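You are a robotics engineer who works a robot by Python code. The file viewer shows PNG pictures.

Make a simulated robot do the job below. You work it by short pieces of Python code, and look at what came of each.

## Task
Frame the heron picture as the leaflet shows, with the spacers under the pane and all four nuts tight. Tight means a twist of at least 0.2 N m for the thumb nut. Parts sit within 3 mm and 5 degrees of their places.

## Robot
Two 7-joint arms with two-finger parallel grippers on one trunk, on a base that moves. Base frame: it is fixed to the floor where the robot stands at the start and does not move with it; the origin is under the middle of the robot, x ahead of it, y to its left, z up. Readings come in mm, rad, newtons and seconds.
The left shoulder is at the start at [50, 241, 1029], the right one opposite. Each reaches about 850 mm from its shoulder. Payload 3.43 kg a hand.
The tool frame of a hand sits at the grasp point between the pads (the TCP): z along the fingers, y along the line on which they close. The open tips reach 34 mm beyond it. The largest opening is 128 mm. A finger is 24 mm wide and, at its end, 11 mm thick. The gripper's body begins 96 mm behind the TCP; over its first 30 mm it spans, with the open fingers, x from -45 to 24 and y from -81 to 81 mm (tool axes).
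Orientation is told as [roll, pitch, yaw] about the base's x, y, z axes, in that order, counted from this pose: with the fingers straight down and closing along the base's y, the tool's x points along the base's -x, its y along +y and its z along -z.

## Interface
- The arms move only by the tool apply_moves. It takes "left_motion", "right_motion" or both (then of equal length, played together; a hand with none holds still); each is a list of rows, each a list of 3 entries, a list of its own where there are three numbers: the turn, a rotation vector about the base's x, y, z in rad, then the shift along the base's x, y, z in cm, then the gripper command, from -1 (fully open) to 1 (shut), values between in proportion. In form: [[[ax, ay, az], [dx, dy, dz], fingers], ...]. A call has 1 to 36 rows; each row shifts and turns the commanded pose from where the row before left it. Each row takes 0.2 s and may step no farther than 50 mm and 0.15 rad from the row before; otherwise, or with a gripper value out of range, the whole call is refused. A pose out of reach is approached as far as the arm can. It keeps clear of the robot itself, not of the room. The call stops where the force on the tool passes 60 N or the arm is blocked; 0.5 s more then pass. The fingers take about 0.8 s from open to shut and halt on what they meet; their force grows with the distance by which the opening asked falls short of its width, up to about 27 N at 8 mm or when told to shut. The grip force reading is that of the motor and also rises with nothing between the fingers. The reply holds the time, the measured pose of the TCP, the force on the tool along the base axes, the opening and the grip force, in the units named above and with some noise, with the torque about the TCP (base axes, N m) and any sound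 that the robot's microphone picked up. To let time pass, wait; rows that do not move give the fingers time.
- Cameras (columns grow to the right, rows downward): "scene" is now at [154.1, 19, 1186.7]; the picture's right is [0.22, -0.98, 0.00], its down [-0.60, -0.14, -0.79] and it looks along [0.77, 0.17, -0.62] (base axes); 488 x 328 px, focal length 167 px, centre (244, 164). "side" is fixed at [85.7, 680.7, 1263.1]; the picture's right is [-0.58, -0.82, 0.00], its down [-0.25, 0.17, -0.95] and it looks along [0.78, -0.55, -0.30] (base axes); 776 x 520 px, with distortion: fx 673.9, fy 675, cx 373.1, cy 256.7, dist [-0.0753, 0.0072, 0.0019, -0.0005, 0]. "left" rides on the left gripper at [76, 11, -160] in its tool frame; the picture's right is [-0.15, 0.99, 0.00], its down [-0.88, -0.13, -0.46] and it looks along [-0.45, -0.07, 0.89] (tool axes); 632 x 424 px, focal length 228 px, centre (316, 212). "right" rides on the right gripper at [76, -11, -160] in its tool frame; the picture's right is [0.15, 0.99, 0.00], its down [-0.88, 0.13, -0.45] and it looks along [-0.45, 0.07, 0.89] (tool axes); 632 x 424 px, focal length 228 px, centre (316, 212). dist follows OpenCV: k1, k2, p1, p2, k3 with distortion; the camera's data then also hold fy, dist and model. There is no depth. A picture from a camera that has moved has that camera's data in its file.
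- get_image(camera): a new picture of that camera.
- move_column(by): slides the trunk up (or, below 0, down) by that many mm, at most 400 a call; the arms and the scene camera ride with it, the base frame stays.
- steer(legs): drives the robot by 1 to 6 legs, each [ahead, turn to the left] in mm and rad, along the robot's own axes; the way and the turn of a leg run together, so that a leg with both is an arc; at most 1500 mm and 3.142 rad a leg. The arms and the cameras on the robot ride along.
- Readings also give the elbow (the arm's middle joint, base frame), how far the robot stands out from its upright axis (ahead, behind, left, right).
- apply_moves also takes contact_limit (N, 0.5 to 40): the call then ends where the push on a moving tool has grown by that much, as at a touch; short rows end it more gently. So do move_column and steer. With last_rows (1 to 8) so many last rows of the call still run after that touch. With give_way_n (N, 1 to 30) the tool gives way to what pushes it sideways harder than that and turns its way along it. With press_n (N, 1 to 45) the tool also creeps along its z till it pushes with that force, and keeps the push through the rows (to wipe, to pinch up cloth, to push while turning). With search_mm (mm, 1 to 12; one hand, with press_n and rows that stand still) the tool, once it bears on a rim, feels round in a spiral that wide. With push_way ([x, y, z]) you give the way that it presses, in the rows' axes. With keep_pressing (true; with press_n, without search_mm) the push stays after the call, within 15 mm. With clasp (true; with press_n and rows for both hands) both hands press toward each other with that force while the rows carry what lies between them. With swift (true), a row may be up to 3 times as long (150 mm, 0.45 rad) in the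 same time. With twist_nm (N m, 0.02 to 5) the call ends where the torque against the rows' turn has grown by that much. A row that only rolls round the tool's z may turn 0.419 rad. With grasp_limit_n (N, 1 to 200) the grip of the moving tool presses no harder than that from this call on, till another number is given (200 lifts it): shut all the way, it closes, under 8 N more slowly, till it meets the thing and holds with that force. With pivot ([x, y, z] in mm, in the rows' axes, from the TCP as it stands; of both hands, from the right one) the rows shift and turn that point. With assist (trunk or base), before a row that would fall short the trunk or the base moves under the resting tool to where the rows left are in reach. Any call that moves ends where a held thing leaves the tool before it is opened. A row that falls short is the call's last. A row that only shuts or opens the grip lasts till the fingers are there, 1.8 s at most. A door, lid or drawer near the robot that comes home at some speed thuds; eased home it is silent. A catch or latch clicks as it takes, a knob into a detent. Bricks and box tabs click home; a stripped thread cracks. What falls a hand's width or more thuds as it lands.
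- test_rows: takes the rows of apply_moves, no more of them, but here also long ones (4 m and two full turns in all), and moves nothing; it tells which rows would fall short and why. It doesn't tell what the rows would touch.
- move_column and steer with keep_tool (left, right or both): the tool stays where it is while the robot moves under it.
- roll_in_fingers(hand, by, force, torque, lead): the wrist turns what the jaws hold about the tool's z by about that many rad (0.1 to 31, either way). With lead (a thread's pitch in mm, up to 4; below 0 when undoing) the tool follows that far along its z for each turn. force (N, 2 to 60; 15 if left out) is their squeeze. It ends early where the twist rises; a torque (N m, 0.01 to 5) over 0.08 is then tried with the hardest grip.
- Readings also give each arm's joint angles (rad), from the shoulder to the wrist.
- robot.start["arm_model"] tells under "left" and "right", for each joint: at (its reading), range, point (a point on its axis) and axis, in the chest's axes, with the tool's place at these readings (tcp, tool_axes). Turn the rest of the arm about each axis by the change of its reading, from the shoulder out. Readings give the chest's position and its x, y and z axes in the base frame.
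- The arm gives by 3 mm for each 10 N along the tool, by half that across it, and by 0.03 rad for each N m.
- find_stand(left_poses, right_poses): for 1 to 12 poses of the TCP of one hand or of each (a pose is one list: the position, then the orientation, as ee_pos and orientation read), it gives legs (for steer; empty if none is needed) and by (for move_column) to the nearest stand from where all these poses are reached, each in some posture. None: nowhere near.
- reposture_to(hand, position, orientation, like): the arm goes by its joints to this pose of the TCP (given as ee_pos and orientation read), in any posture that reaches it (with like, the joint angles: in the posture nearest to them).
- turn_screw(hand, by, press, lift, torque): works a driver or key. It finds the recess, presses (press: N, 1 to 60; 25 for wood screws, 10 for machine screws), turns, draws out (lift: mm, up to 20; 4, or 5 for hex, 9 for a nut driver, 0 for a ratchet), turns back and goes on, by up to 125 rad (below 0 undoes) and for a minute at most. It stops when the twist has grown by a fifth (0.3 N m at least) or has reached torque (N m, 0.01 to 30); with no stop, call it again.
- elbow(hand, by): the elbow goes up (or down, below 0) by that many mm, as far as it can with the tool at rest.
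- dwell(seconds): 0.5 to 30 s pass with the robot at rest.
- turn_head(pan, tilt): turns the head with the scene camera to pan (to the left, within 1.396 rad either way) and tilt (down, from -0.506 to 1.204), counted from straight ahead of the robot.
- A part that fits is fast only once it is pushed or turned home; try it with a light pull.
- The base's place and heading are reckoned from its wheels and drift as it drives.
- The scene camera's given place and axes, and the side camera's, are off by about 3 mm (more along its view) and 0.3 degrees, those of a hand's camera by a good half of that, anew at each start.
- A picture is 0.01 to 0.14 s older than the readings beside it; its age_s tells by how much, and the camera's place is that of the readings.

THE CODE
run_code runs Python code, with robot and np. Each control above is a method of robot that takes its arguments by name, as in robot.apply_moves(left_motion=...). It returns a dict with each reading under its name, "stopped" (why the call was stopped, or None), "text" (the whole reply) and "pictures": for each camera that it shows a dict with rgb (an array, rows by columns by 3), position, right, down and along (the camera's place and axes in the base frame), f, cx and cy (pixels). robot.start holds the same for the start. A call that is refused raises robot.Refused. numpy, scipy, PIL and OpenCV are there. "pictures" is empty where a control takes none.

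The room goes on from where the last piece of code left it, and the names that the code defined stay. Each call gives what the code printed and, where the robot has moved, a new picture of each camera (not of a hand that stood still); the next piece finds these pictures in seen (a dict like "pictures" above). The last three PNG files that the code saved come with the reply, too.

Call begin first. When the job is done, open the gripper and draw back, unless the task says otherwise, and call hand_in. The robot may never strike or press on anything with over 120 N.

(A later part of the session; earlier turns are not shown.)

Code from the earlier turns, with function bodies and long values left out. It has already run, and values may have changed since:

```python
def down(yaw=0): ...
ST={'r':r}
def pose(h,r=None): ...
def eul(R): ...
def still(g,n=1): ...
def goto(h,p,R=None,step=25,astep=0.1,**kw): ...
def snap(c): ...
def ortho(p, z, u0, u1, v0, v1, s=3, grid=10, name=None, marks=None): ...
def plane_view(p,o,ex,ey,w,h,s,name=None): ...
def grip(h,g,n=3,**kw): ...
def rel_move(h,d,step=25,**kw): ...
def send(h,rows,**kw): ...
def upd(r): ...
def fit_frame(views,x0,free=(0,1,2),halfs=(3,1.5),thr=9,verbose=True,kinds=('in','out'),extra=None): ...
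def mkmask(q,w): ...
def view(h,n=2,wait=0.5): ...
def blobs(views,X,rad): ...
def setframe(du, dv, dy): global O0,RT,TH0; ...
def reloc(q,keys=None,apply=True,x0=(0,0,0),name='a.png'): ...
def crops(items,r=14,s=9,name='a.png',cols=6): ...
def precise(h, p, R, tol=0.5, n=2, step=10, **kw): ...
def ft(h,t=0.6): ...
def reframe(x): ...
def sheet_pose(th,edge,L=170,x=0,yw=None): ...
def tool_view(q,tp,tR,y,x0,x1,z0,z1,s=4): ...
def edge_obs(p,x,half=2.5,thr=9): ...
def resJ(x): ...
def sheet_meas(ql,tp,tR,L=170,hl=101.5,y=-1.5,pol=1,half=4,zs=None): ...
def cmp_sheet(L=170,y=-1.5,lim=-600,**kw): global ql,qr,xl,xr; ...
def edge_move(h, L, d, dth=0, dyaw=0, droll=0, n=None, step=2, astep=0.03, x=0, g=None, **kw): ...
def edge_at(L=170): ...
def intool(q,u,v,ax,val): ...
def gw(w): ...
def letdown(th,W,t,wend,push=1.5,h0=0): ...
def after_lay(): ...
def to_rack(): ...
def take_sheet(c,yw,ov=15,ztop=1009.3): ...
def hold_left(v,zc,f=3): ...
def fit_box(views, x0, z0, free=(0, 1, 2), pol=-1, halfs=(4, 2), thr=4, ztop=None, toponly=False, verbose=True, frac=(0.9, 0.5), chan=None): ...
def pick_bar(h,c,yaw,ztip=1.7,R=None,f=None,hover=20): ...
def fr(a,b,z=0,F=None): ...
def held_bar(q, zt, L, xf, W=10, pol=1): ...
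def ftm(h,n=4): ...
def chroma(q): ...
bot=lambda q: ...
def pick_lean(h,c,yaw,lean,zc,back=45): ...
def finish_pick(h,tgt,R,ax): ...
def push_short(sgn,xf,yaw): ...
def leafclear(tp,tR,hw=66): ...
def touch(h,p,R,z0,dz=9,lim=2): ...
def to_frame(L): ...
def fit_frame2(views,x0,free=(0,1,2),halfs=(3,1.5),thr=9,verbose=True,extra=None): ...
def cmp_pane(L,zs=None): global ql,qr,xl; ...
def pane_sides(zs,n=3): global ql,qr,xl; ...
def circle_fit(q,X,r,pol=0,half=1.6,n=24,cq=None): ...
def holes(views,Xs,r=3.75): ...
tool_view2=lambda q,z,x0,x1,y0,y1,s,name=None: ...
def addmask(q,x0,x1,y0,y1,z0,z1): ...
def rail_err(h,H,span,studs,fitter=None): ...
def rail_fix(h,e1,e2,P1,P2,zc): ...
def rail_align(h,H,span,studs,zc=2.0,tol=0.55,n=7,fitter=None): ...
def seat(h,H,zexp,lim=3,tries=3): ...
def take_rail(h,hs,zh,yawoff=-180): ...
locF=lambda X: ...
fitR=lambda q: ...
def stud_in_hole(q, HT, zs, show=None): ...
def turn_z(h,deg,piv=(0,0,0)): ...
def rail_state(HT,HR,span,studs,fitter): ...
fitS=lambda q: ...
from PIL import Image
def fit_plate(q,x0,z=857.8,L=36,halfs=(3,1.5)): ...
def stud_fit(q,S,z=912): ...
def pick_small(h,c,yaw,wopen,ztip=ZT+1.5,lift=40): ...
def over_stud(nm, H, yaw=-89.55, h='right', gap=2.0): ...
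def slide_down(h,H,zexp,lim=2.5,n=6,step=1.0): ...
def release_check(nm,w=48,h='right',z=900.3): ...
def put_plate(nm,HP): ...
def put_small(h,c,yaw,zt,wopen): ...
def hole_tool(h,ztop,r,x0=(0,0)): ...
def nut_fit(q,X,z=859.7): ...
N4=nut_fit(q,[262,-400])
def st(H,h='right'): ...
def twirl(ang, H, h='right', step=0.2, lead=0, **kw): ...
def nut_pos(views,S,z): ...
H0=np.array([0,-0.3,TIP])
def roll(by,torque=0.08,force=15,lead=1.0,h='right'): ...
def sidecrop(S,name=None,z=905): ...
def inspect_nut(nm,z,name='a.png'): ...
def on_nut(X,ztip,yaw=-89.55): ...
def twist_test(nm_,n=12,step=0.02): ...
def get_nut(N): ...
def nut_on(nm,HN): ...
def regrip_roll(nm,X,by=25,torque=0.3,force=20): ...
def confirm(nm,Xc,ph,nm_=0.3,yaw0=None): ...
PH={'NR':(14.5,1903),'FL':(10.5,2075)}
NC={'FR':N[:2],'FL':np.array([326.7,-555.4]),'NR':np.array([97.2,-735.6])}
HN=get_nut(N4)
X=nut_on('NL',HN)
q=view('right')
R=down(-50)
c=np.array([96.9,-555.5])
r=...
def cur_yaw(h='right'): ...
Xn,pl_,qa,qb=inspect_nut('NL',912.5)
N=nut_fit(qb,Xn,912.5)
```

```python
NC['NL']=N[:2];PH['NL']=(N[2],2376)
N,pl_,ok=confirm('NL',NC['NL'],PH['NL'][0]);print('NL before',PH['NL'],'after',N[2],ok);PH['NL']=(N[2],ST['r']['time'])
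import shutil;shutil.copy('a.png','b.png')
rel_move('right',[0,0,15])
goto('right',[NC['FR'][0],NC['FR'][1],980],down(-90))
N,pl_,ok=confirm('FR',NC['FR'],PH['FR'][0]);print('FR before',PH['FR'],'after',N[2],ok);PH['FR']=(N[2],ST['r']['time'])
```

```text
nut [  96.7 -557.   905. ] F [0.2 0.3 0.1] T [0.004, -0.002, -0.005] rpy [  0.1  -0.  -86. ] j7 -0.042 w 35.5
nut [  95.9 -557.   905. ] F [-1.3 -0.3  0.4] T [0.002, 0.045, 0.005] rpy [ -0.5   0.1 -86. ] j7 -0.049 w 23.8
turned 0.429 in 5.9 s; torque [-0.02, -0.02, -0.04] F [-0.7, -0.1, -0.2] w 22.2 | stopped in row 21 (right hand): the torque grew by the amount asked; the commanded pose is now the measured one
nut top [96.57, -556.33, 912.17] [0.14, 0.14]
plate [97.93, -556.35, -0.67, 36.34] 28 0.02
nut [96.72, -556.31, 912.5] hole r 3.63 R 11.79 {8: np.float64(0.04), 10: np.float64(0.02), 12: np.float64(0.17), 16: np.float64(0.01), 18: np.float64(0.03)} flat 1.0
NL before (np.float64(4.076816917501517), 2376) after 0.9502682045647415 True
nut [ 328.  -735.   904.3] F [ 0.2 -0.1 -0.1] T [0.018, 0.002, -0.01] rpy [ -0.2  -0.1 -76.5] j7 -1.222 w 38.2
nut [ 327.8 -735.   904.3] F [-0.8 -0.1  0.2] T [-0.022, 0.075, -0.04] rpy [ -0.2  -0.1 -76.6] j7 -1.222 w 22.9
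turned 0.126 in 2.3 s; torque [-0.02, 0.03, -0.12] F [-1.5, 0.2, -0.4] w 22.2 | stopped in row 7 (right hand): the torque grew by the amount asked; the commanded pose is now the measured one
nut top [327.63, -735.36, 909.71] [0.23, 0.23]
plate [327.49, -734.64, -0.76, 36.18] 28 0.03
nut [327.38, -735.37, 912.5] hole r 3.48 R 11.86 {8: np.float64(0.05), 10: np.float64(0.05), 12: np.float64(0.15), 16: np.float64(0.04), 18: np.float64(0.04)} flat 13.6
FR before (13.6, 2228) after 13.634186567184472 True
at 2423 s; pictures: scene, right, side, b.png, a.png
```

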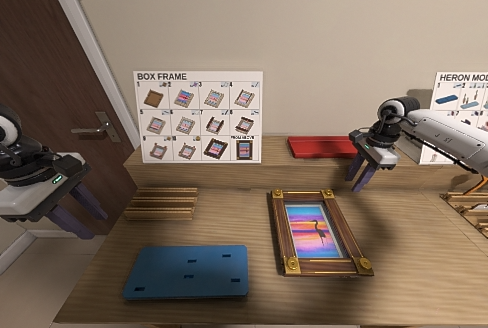

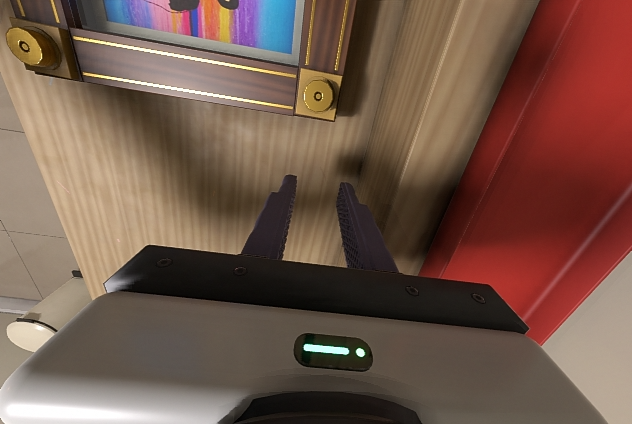

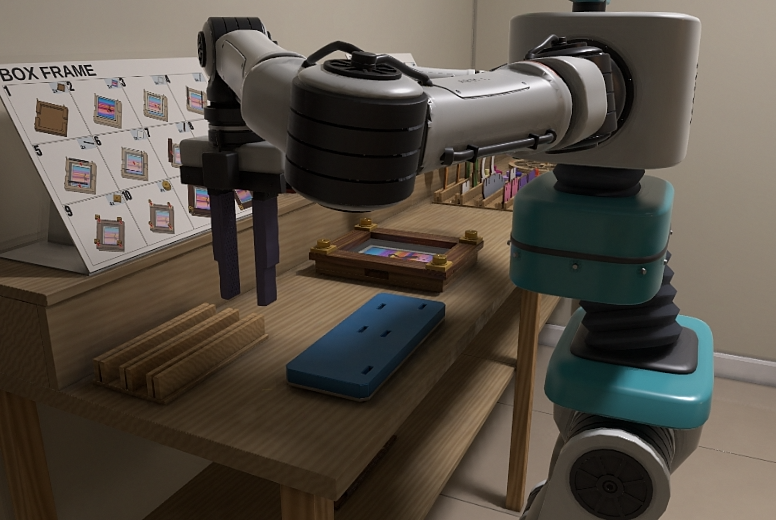

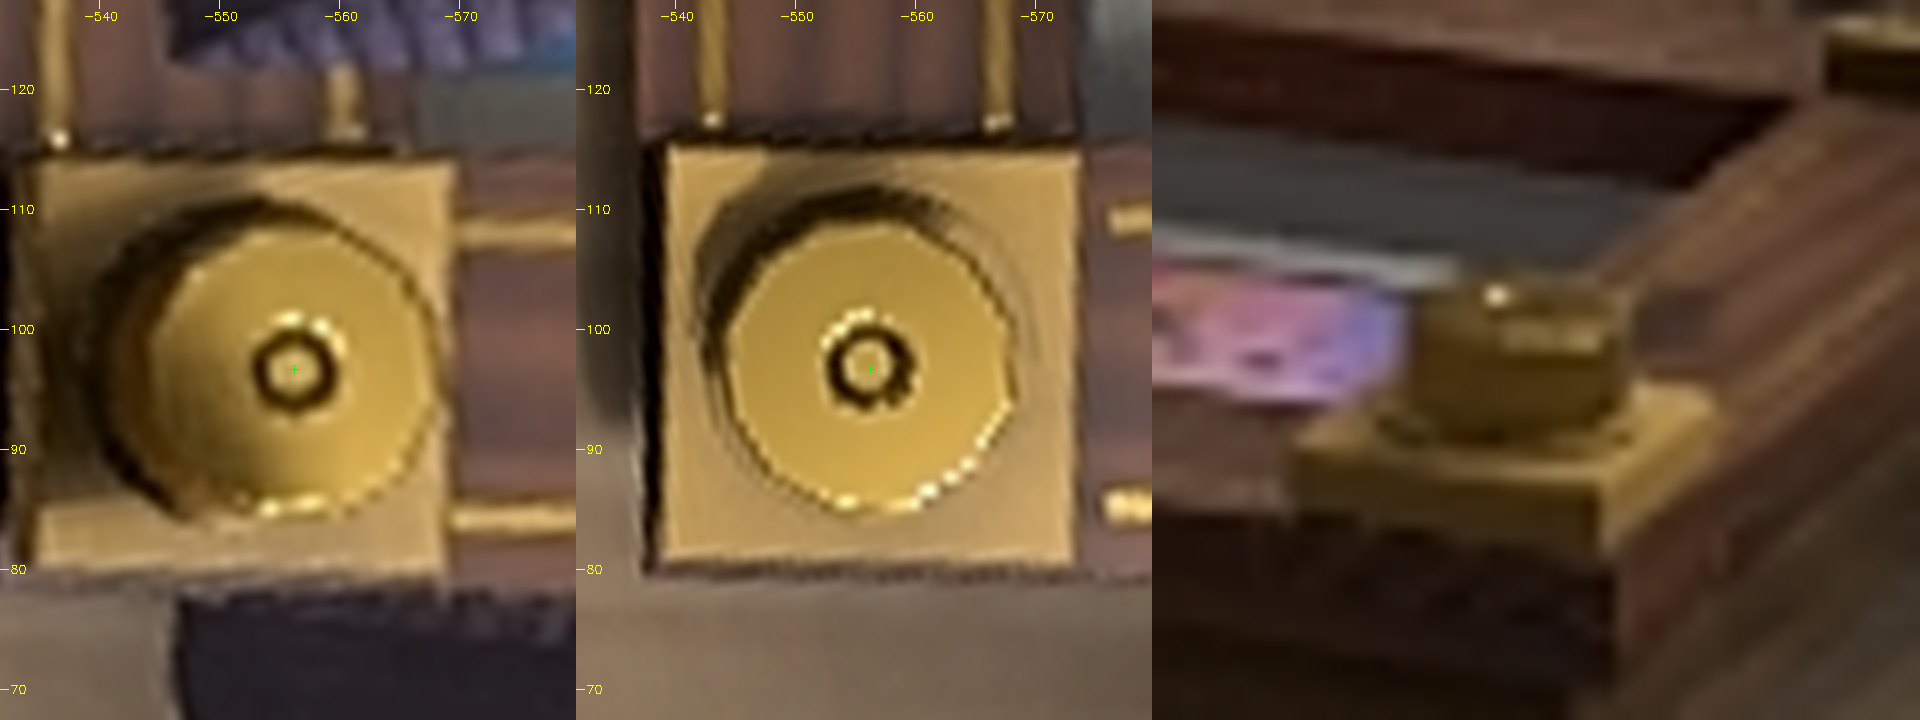

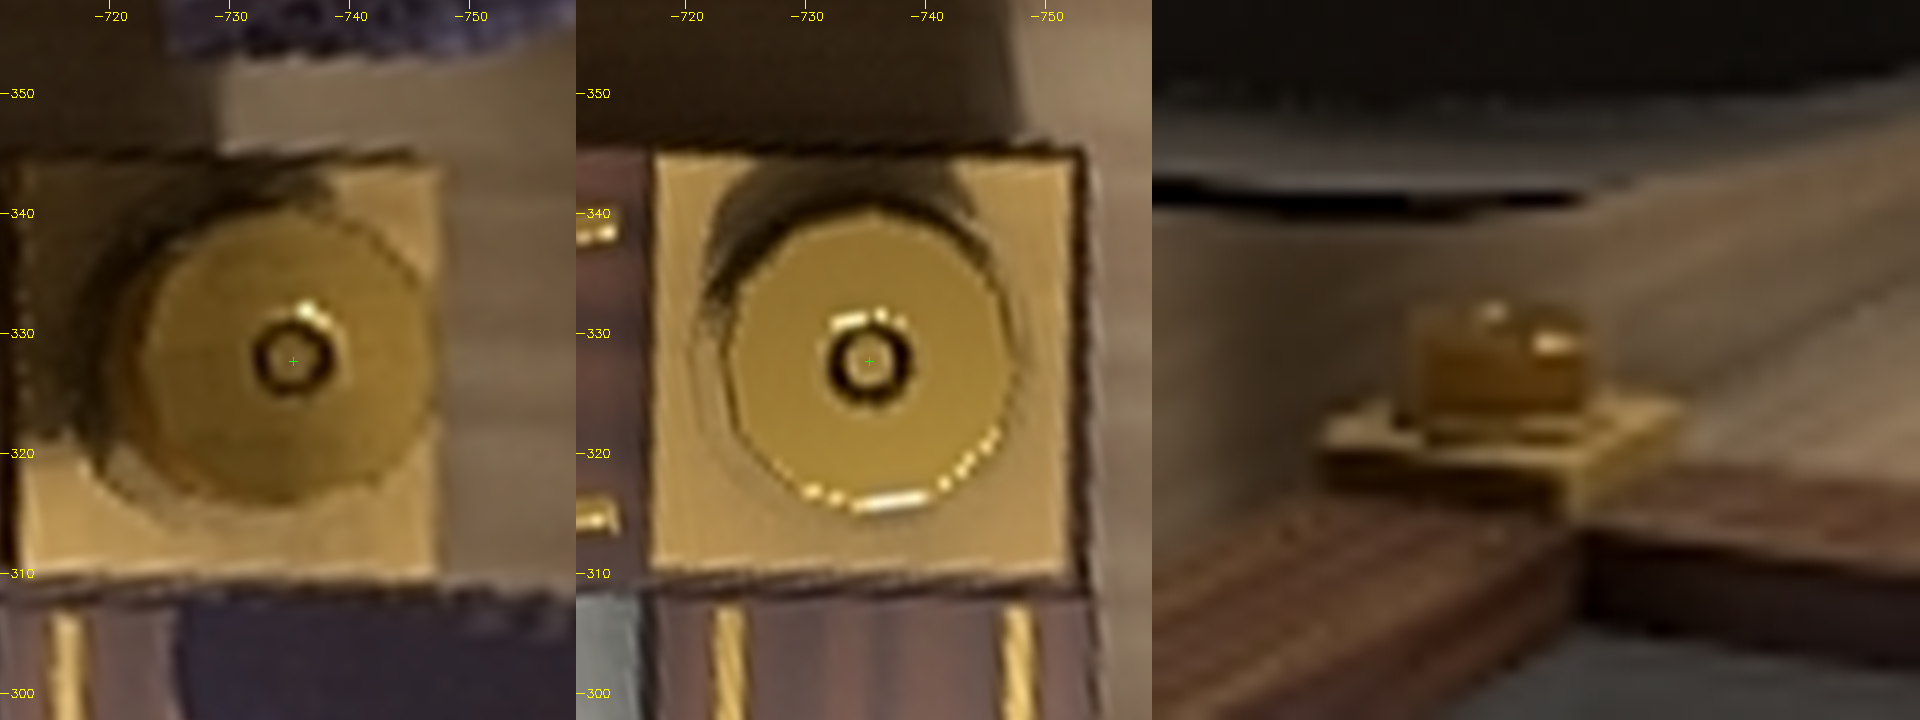

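```python
def static_test(nm,yaw,target=0.27,step=0.035,nmax=9,ztip=904.2):
    on_nut([NC[nm][0],NC[nm][1],913],ztip,yaw=yaw)
    grip('right',1,2);X,F,T=st(H0);j0=ST['r']['right_joint angles'][6];best=0
    for i in range(nmax):
        r=send('right',[[[0,0,-step],[0,0,0],1]]+still(1,2));t1=r['right_wrist_torque'][2]
        print('  turn',round(np.degrees(r['right_joint angles'][6]-j0),1),'Tz',t1,'w',r['right_opening'],'F',r['right_force'])
        best=max(best,t1)
        if t1>=target:
            r=upd(robot.dwell(seconds=0.5));print('  held',r['right_wrist_torque'][2]);break
    grip('right',gw(38),3)
    Xn,pl_,qa,qb=inspect_nut(nm,912.5);N=nut_fit(qb,Xn,912.5)
    print(nm,'phase',PH[nm][0],'->',round(N[2],1),'plate',round(pl_[2],2));PH[nm]=(round(N[2],1),ST['r']['time'])
    return best
static_test('FR',-79)
```

```text
nut [ 328.3 -736.   905.6] F [ 0.1 -0.1 -0.4] T [-0.019, -0.035, -0.01] rpy [  0.    0.2 -79.1] j7 -1.182 w 38.2
nut [ 327.  -735.8  905.2] F [-2.7 -0.4  0.3] T [0.02, -0.005, -0.085] rpy [ -0.    0.2 -79.2] j7 -1.18 w 22.3
  turn 1.5 Tz 0.06 w 22.5 F [-2.5, -2.1, 0.4]
  turn 3.2 Tz 0.25 w 22.5 F [-2.8, -2.4, -0.3]
  turn 5.2 Tz 0.31 w 22.5 F [0.2, -1.8, -0.4]
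  held 0.15
nut top [327.3, -735.41, 911.85] [0.24, 0.24]
plate [327.64, -734.57, -0.97, 36.01] 28 0.02
nut [327.53, -735.37, 912.5] hole r 3.5 R 11.83 {8: np.float64(0.07), 10: np.float64(0.03), 12: np.float64(0.14), 16: np.float64(0.04), 18: np.float64(0.02)} flat 13.9
FR phase 13.634186567184472 -> 13.9 plate -0.97
at 2445 s; pictures: scene, side, a.png
```

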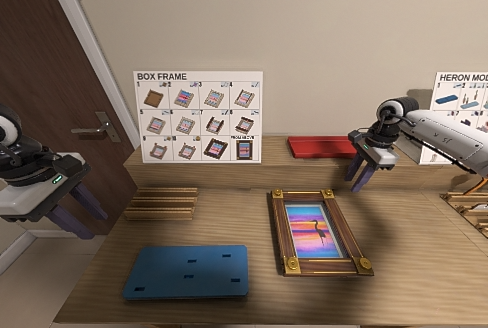

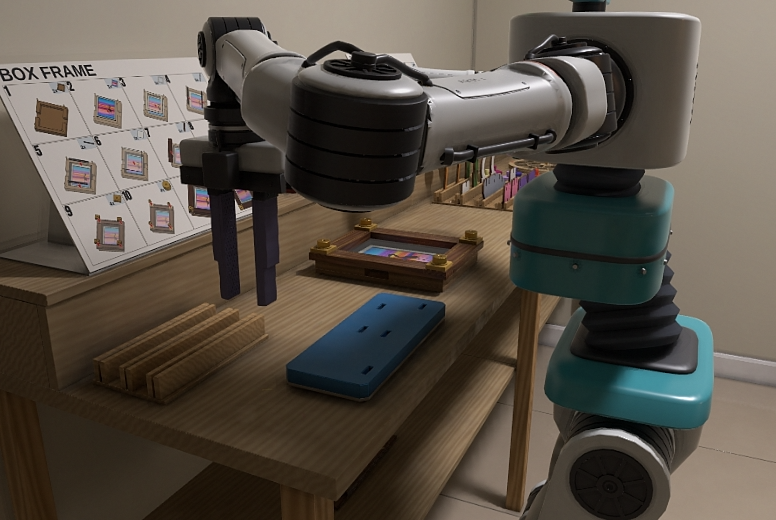

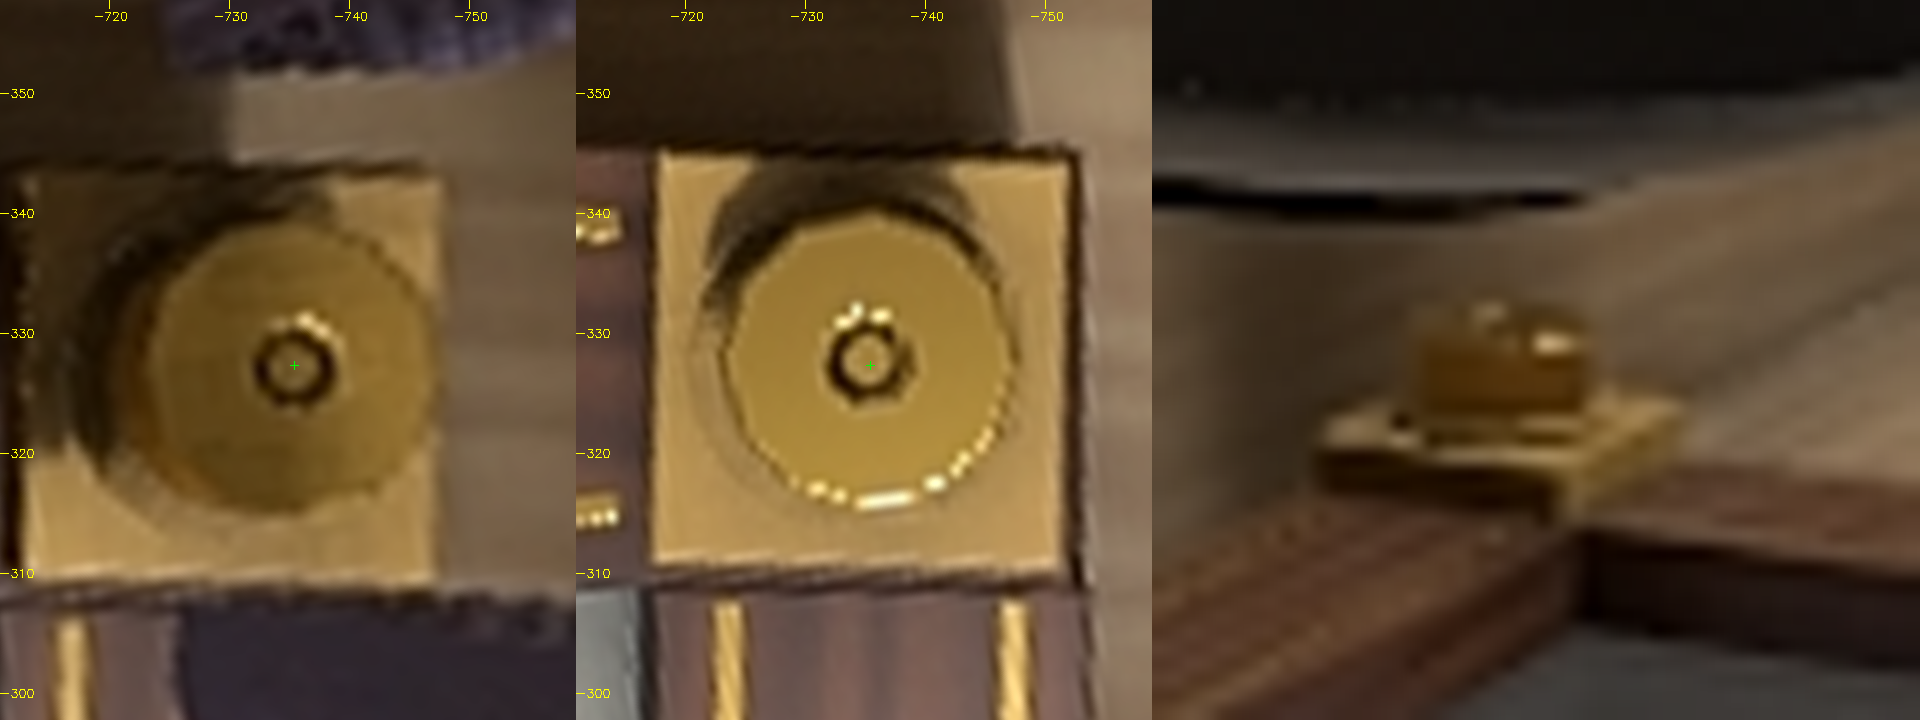

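```python
res={'FR':0.31}
for nm,yw in(('FL',-84),('NL',-107.5),('NR',-81)):
    rel_move('right',[0,0,15]);goto('right',[NC[nm][0],NC[nm][1],980],down(-90))
    res[nm]=static_test(nm,yw);shutil.copy('a.png',nm+'.png')
print(res)
```

```text
nut [ 326.7 -554.8  904.1] F [-0.  -0.1  0. ] T [0.009, 0.006, -0.02] rpy [  0.3   0.1 -84.3] j7 -0.757 w 38.2
nut [ 326.3 -555.2  904.6] F [-2.2 -0.5  0.1] T [-0.003, 0.047, -0.025] rpy [  0.2   0.  -84.3] j7 -0.756 w 22.4
  turn 1.4 Tz 0.2 w 22.3 F [-2.0, -1.5, 1.3]
  turn 3.1 Tz 0.27 w 22.3 F [0.5, -2.5, 0.0]
  held 0.18
nut top [326.13, -555.41, 911.47] [0.1, 0.1]
plate [326.99, -555.43, -1.46, 36.22] 28 0.07
nut [326.27, -555.4, 912.5] hole r 3.47 R 11.86 {8: np.float64(0.05), 10: np.float64(0.02), 12: np.float64(0.17), 16: np.float64(0.0), 18: np.float64(0.04)} flat 10.8
FL phase 10.5 -> 10.8 plate -1.46
nut [  97.4 -556.9  904.2] F [-0.  -0.1 -0.1] T [-0.002, -0.004, 0.005] rpy [   0.4   -0.1 -107.7] j7 0.346 w 38.6
nut [  95.8 -556.3  904. ] F [-1.3  0.8 -0.1] T [0.02, 0.069, -0.015] rpy [   0.3   -0.1 -107.8] j7 0.346 w 22.4
  turn 1.6 Tz 0.21 w 22.4 F [-0.1, 0.1, 0.3]
  turn 3.1 Tz 0.24 w 22.3 F [-1.6, -0.9, 0.5]
  turn 5.1 Tz 0.24 w 22.3 F [-1.8, -1.3, -0.9]
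  turn 7.3 Tz 0.23 w 22.4 F [-2.8, -2.4, -0.9]
  turn 9.4 Tz 0.3 w 22.4 F [-2.0, -2.3, 0.6]
  held 0.18
nut top [96.35, -556.79, 913.04] [0.03, 0.03]
plate [97.56, -556.89, -1.28, 36.26] 28 0.07
nut [96.37, -556.79, 912.5] hole r 3.55 R 11.71 {8: np.float64(0.05), 10: np.float64(0.04), 12: np.float64(0.15), 16: np.float64(0.02), 18: np.float64(0.05)} flat -4.3
NL phase 0.9502682045647415 -> -4.3 plate -1.28
nut [  95.9 -736.4  903.9] F [-0.  -0.   0.3] T [-0.018, -0.013, 0.02] rpy [ -0.1  -0.1 -81.2] j7 -0.724 w 38.4
nut [  96.1 -736.4  903.9] F [0.5 0.1 0.2] T [0.021, -0.046, -0.045] rpy [ -0.1  -0.1 -81.2] j7 -0.724 w 22.4
  turn 1.4 Tz 0.24 w 22.3 F [0.6, 0.1, 2.9]
  turn 3.2 Tz 0.32 w 22.4 F [-0.8, 2.2, 2.5]
  held 0.28
nut top [97.63, -736.7, 910.22] [0.18, 0.18]
plate [97.85, -736.34, -2.22, 36.06] 28 0.06
nut [97.8, -736.65, 912.5] hole r 3.63 R 11.72 {8: np.float64(0.01), 10: np.float64(0.04), 12: np.float64(0.16), 16: np.float64(0.02), 18: np.float64(0.02)} flat 14.6
NR phase 14.5 -> 14.6 plate -2.22
{'FR': 0.31, 'FL': 0.27, 'NL': 0.3, 'NR': 0.32}
at 2514 s; pictures: scene, right, side, NL.png, a.png, NR.png
```

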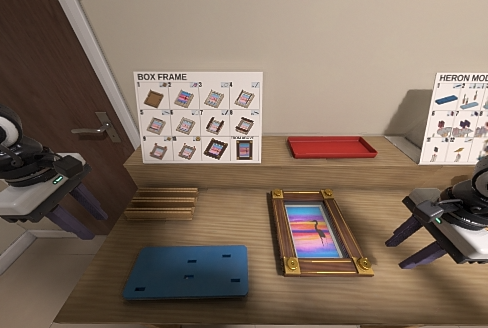

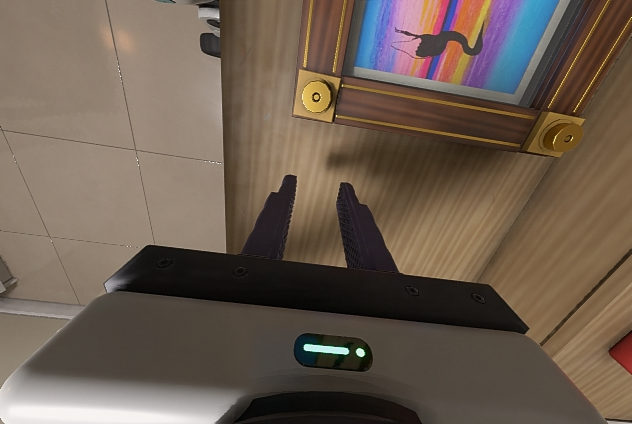

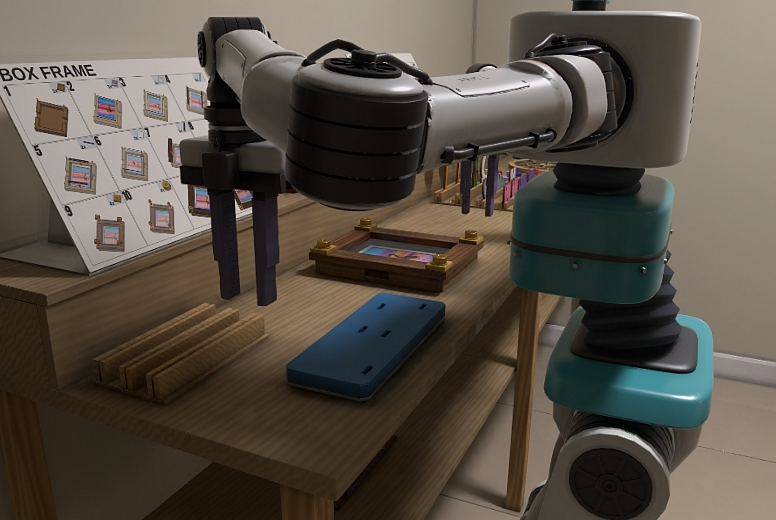

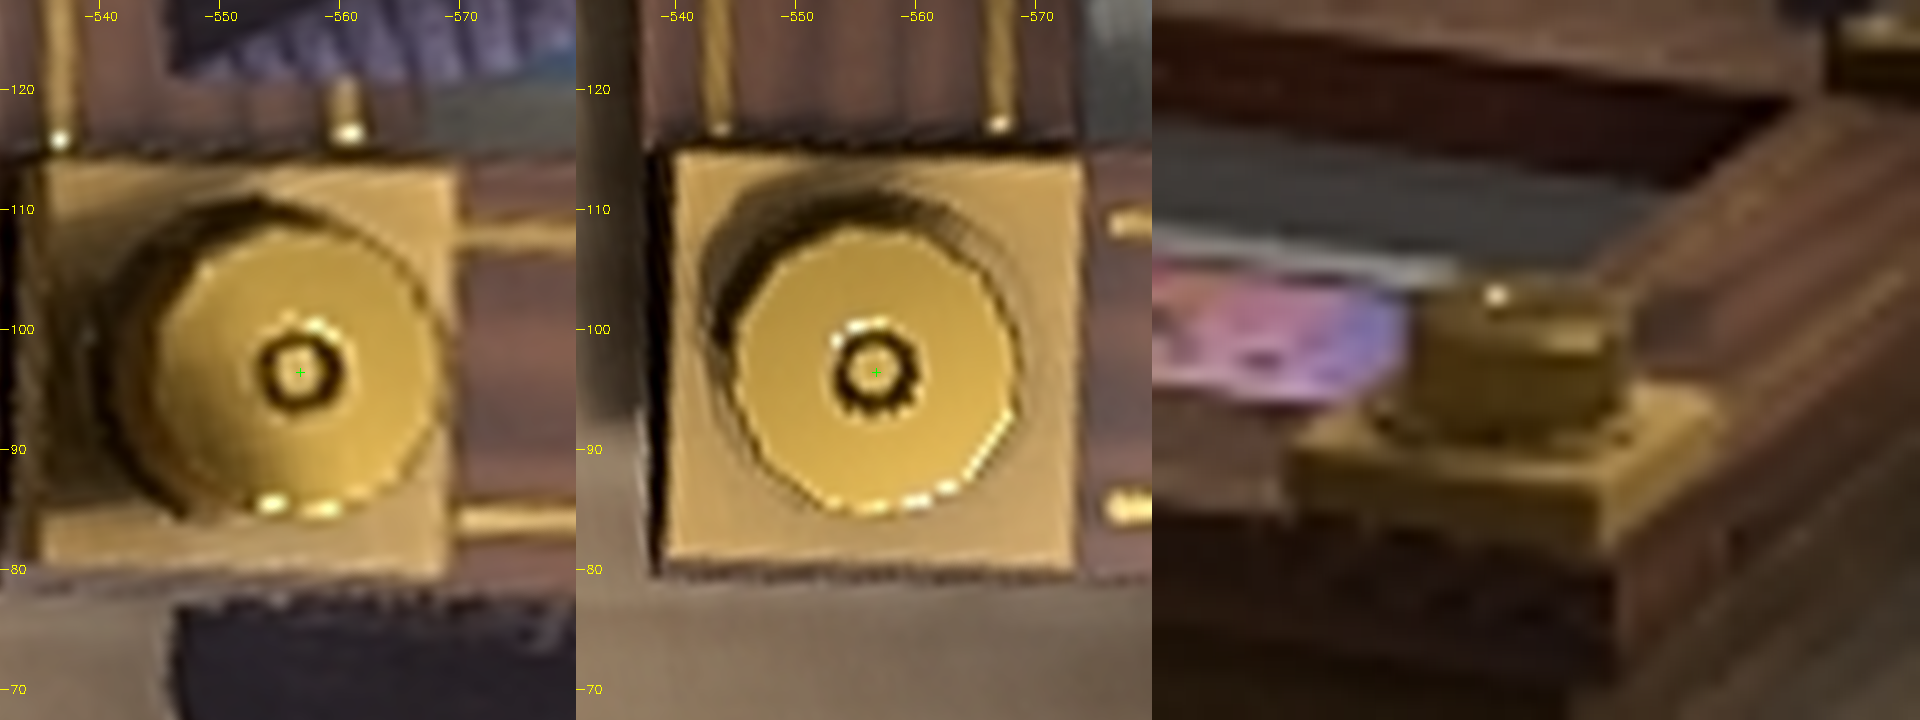

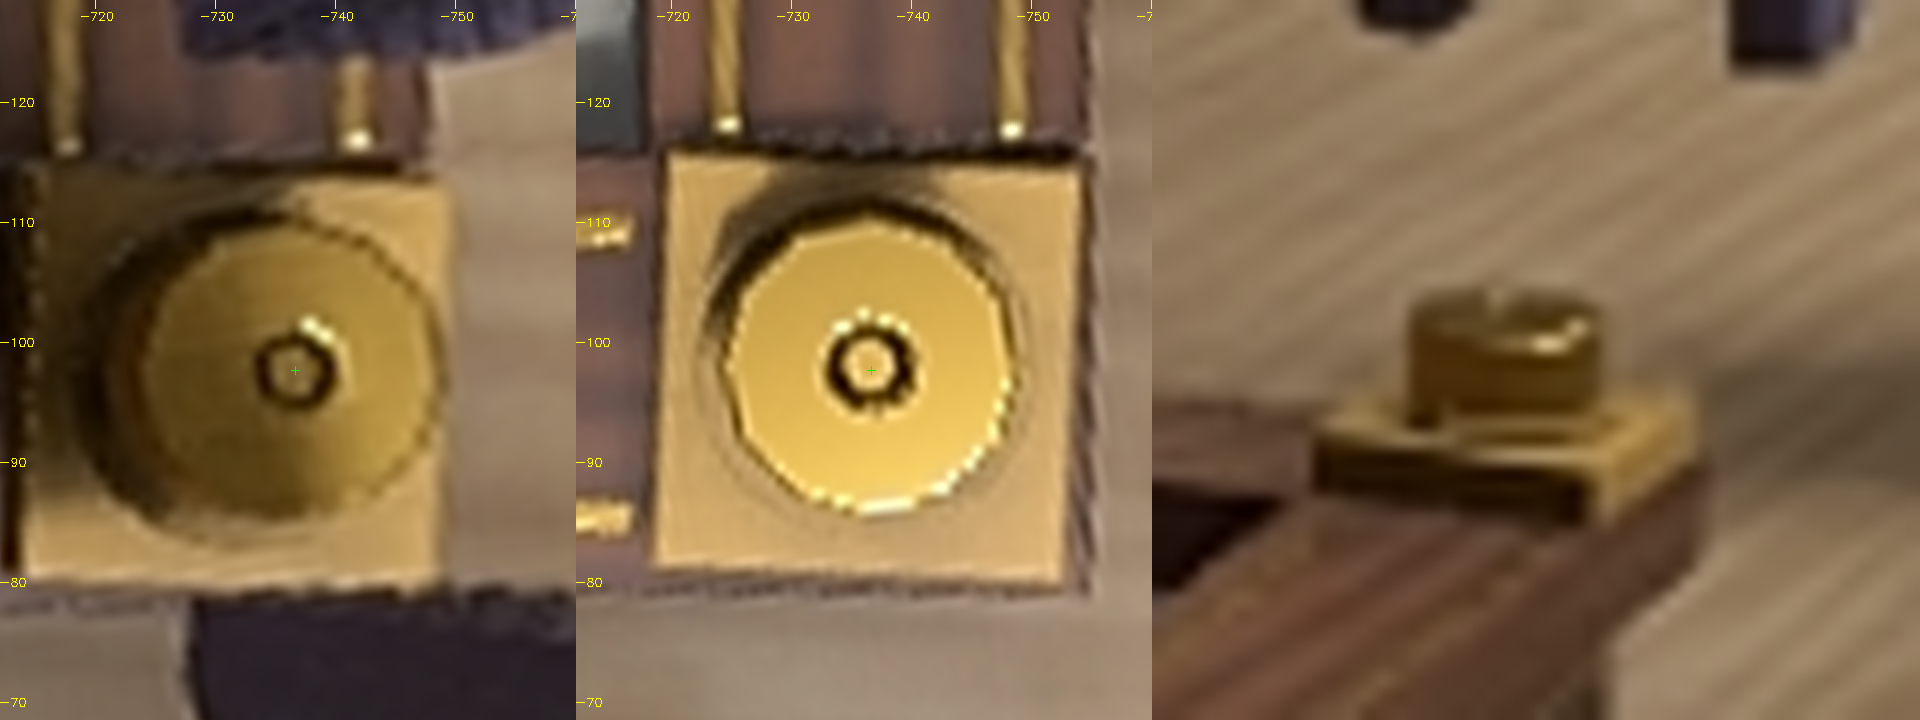

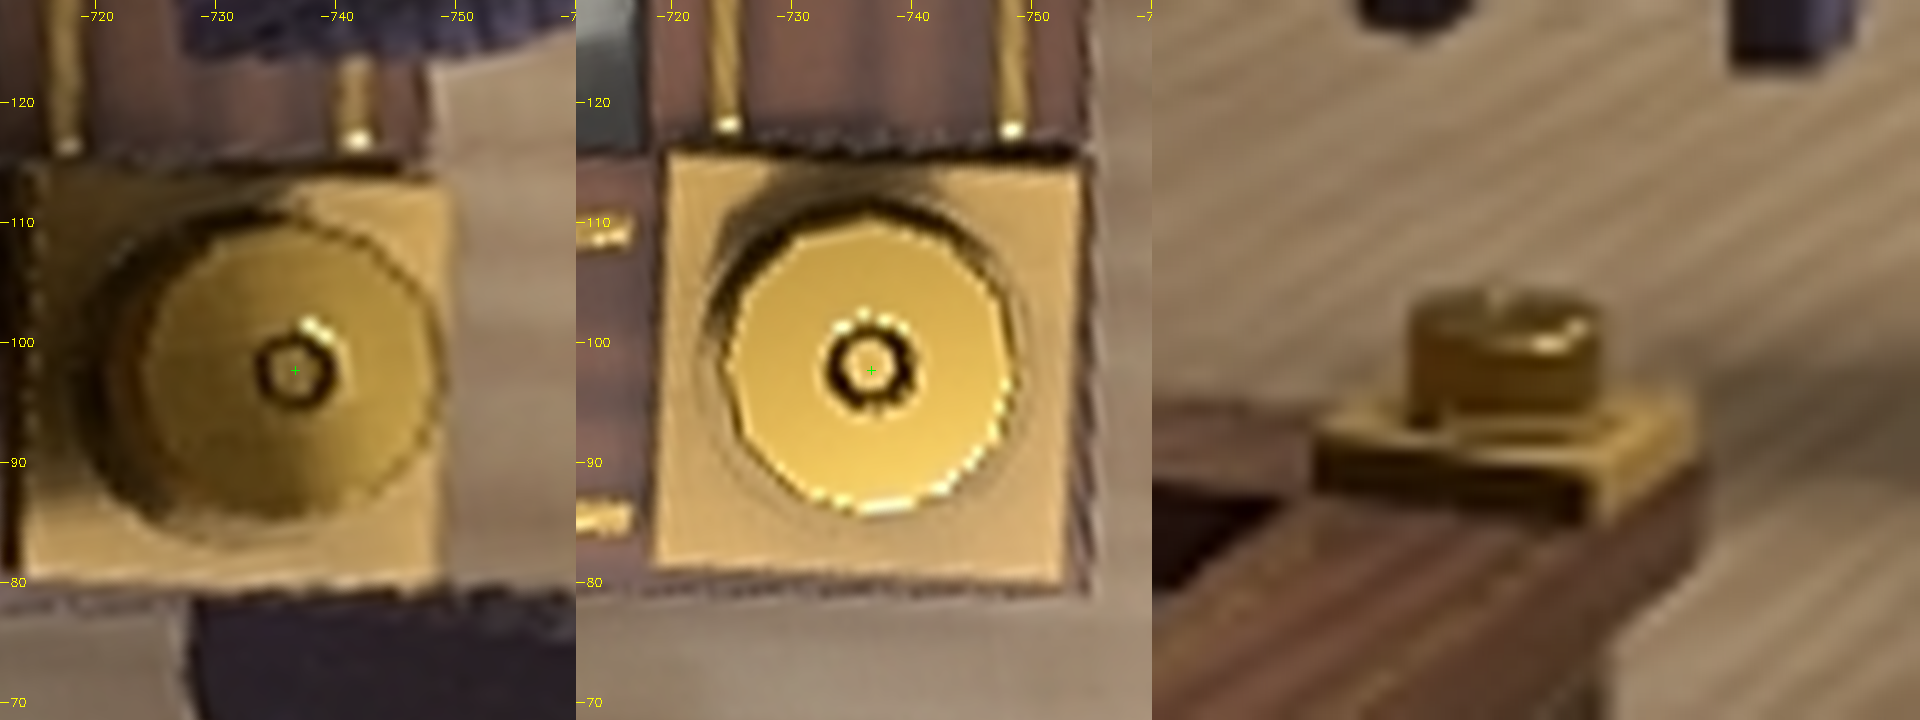

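```python
grip('right',-1,4)
goto('right',[150,-780,1030],down(-90))
goto('right',[222,-750,1075],down(-90))
qf=view('right',3)
a=ortho(qf,900.3,55,370,-785,-505,3,50)
goto('right',[230,-600,1090],down(-90))
goto('right',[270,-520,1090],down(-100))
qL=view('right',3)
# leaflet plane: bottom edge (401,982), leaning back 30 deg
ey=-np.array([np.sin(np.radians(30)),0,np.cos(np.radians(30))]);o=np.array([401,-280,982])-ey*130
b=plane_view(qL,o,np.array([0,-1,0]),ey,220,130,5)
Image.fromarray(a).save('a.png');Image.fromarray(b).save('b.png')
```

```text
at 2523 s; pictures: scene, right, side, a.png, b.png
```

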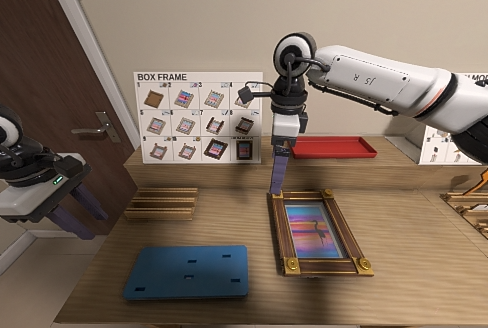

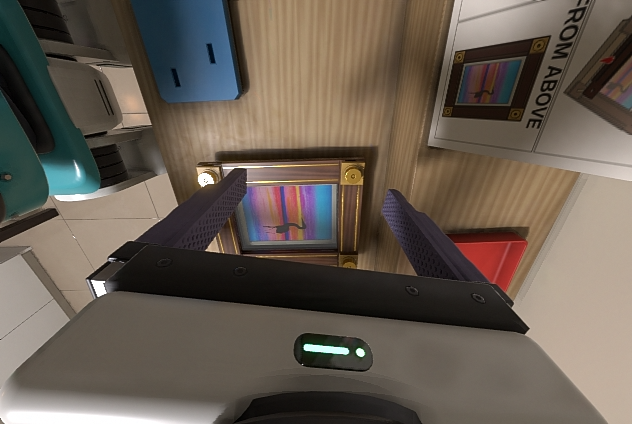

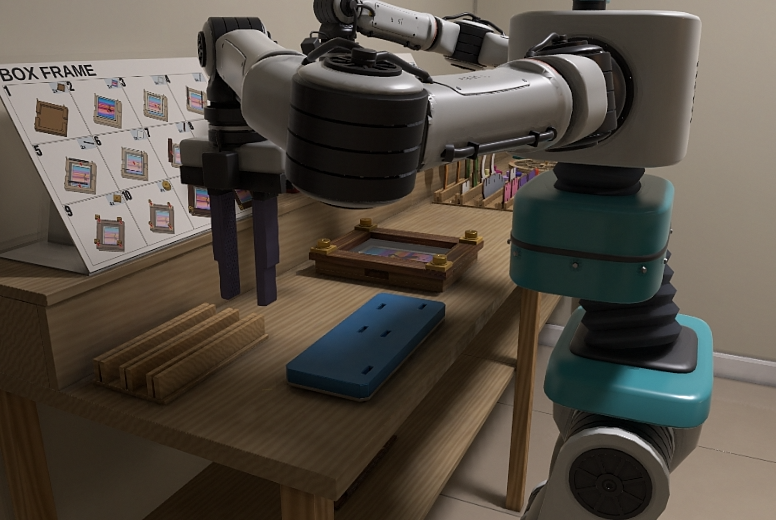

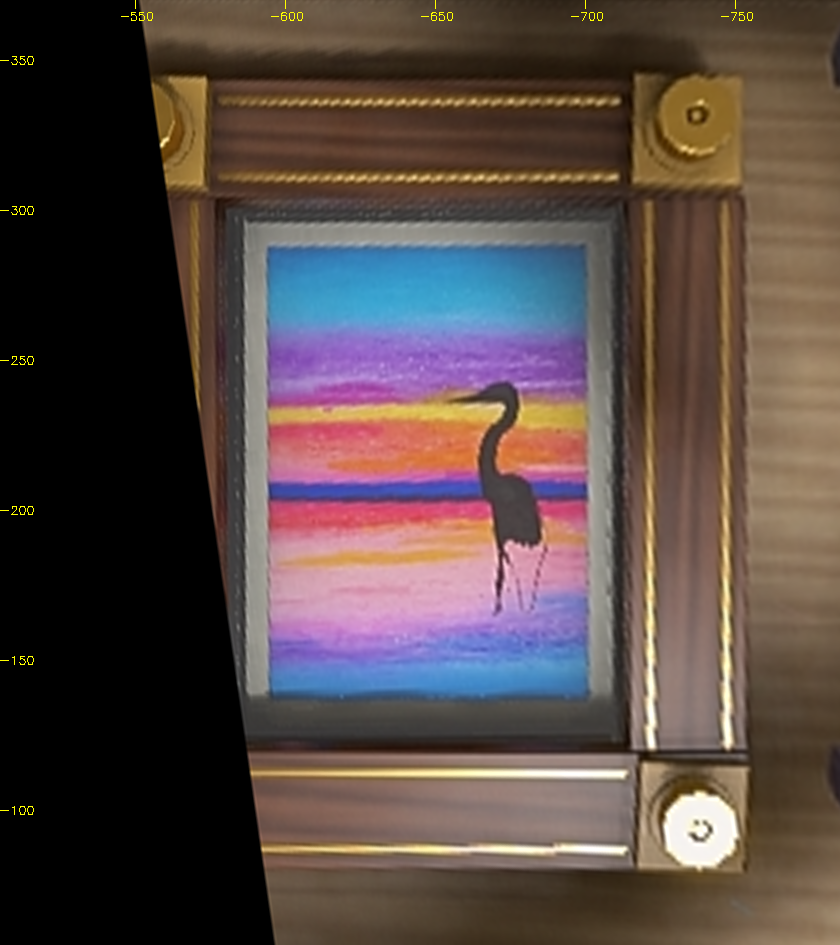

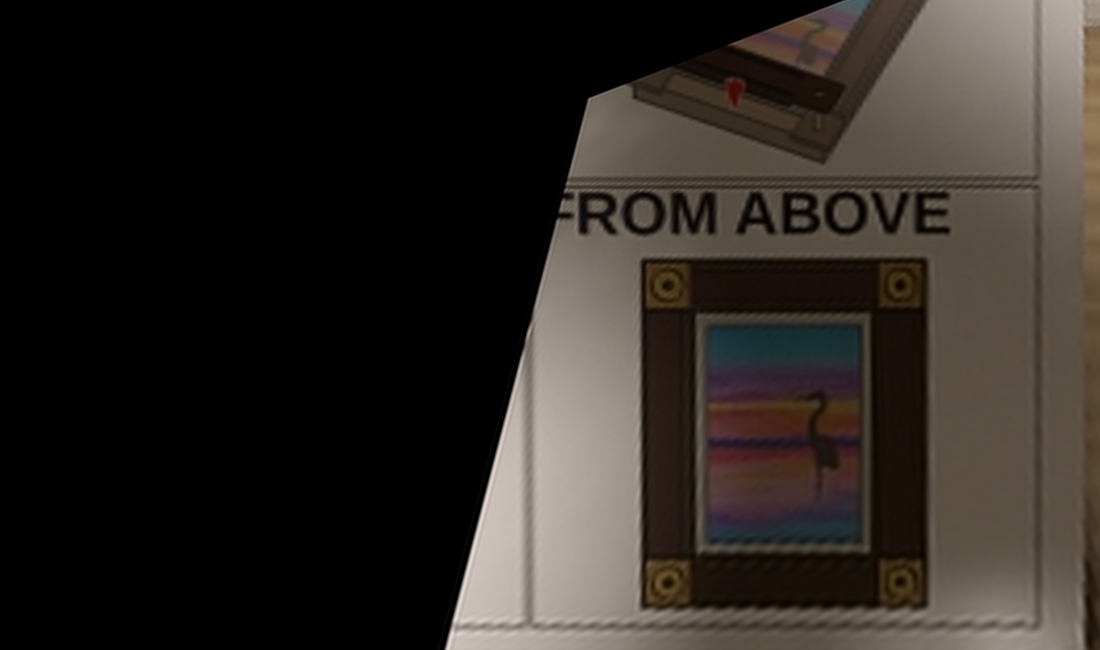

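```python
goto('right',[230,-690,1085],down(-90))
qf=view('right',3)
a=ortho(qf,892.3,55,370,-785,-505,3,50)
a=np.clip(255*(a/255.)**0.7,0,255).astype(np.uint8)
Image.fromarray(a).save('a.png')
goto('right',[110,-930,1120],down(-70))
grip('left',-1,4)
goto('left',[90,-40,1120],down(70))
r=upd(robot.dwell(seconds=3))
print(r['left_opening'],r['right_opening'],r['left_force'],r['right_force'])
s=snap('side');Image.fromarray(s['rgb'][195:305,300:500]).resize((1200,660),Image.BICUBIC).save('c.png')
```

```text
128.2 127.6 [0.8, -0.5, -0.3] [0.8, 0.0, -1.0]
at 2537 s; pictures: scene, right, left, side, a.png, c.png
```

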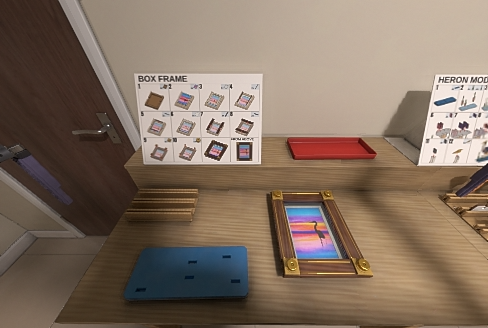

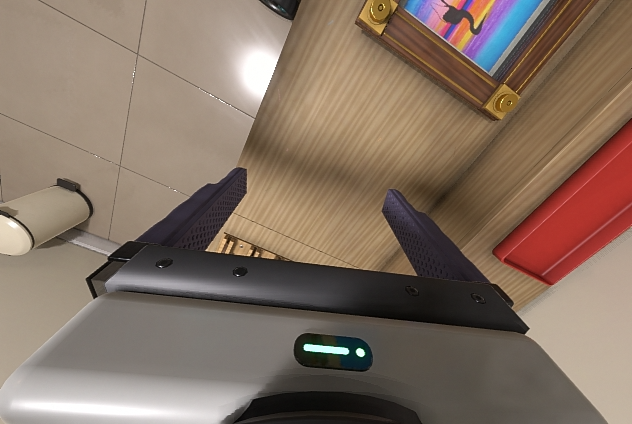

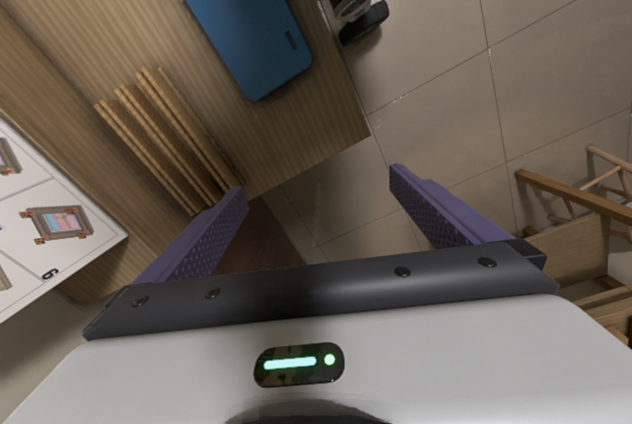

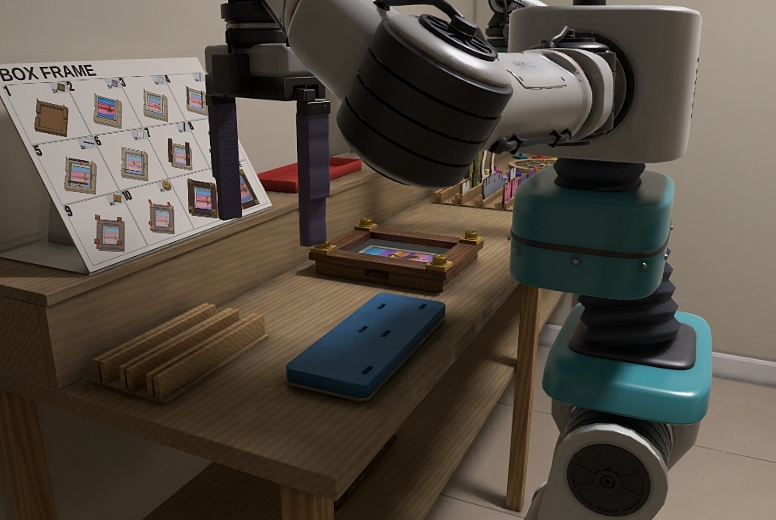

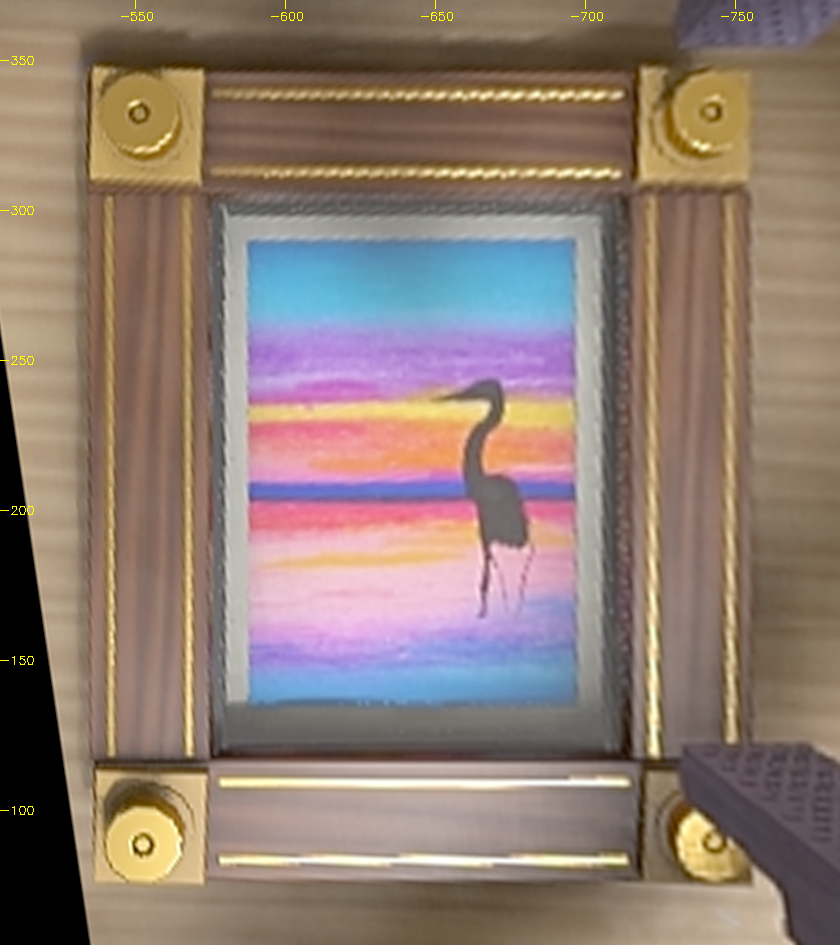

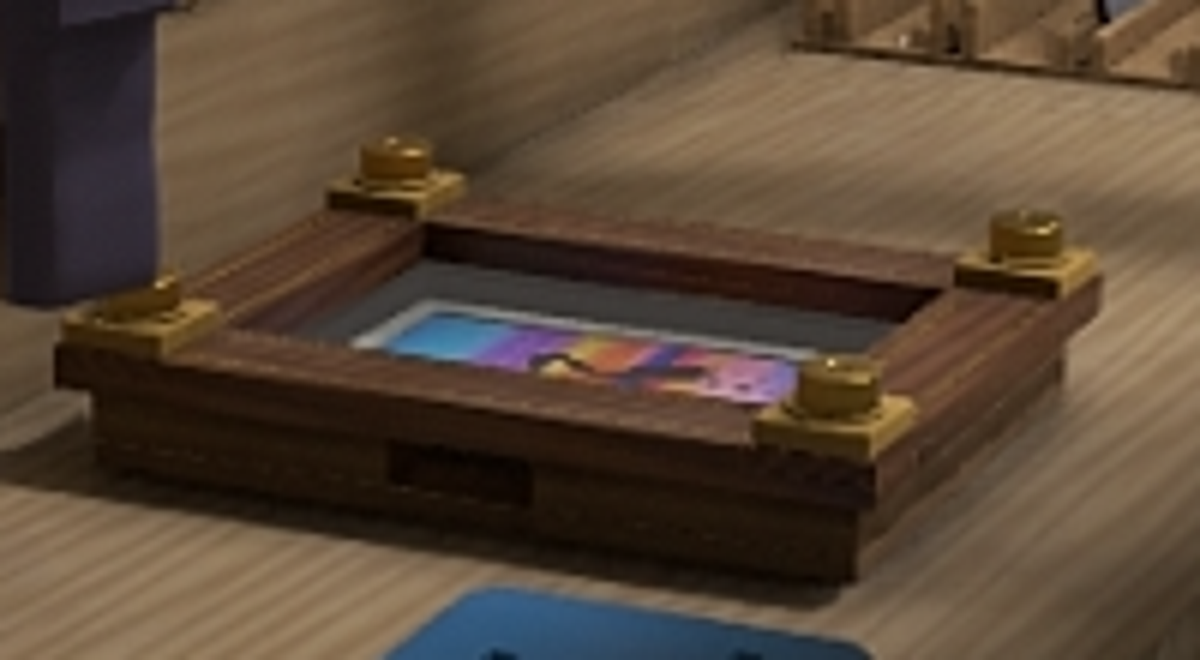

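Request:
hand_in()

```text
Handed in.
```

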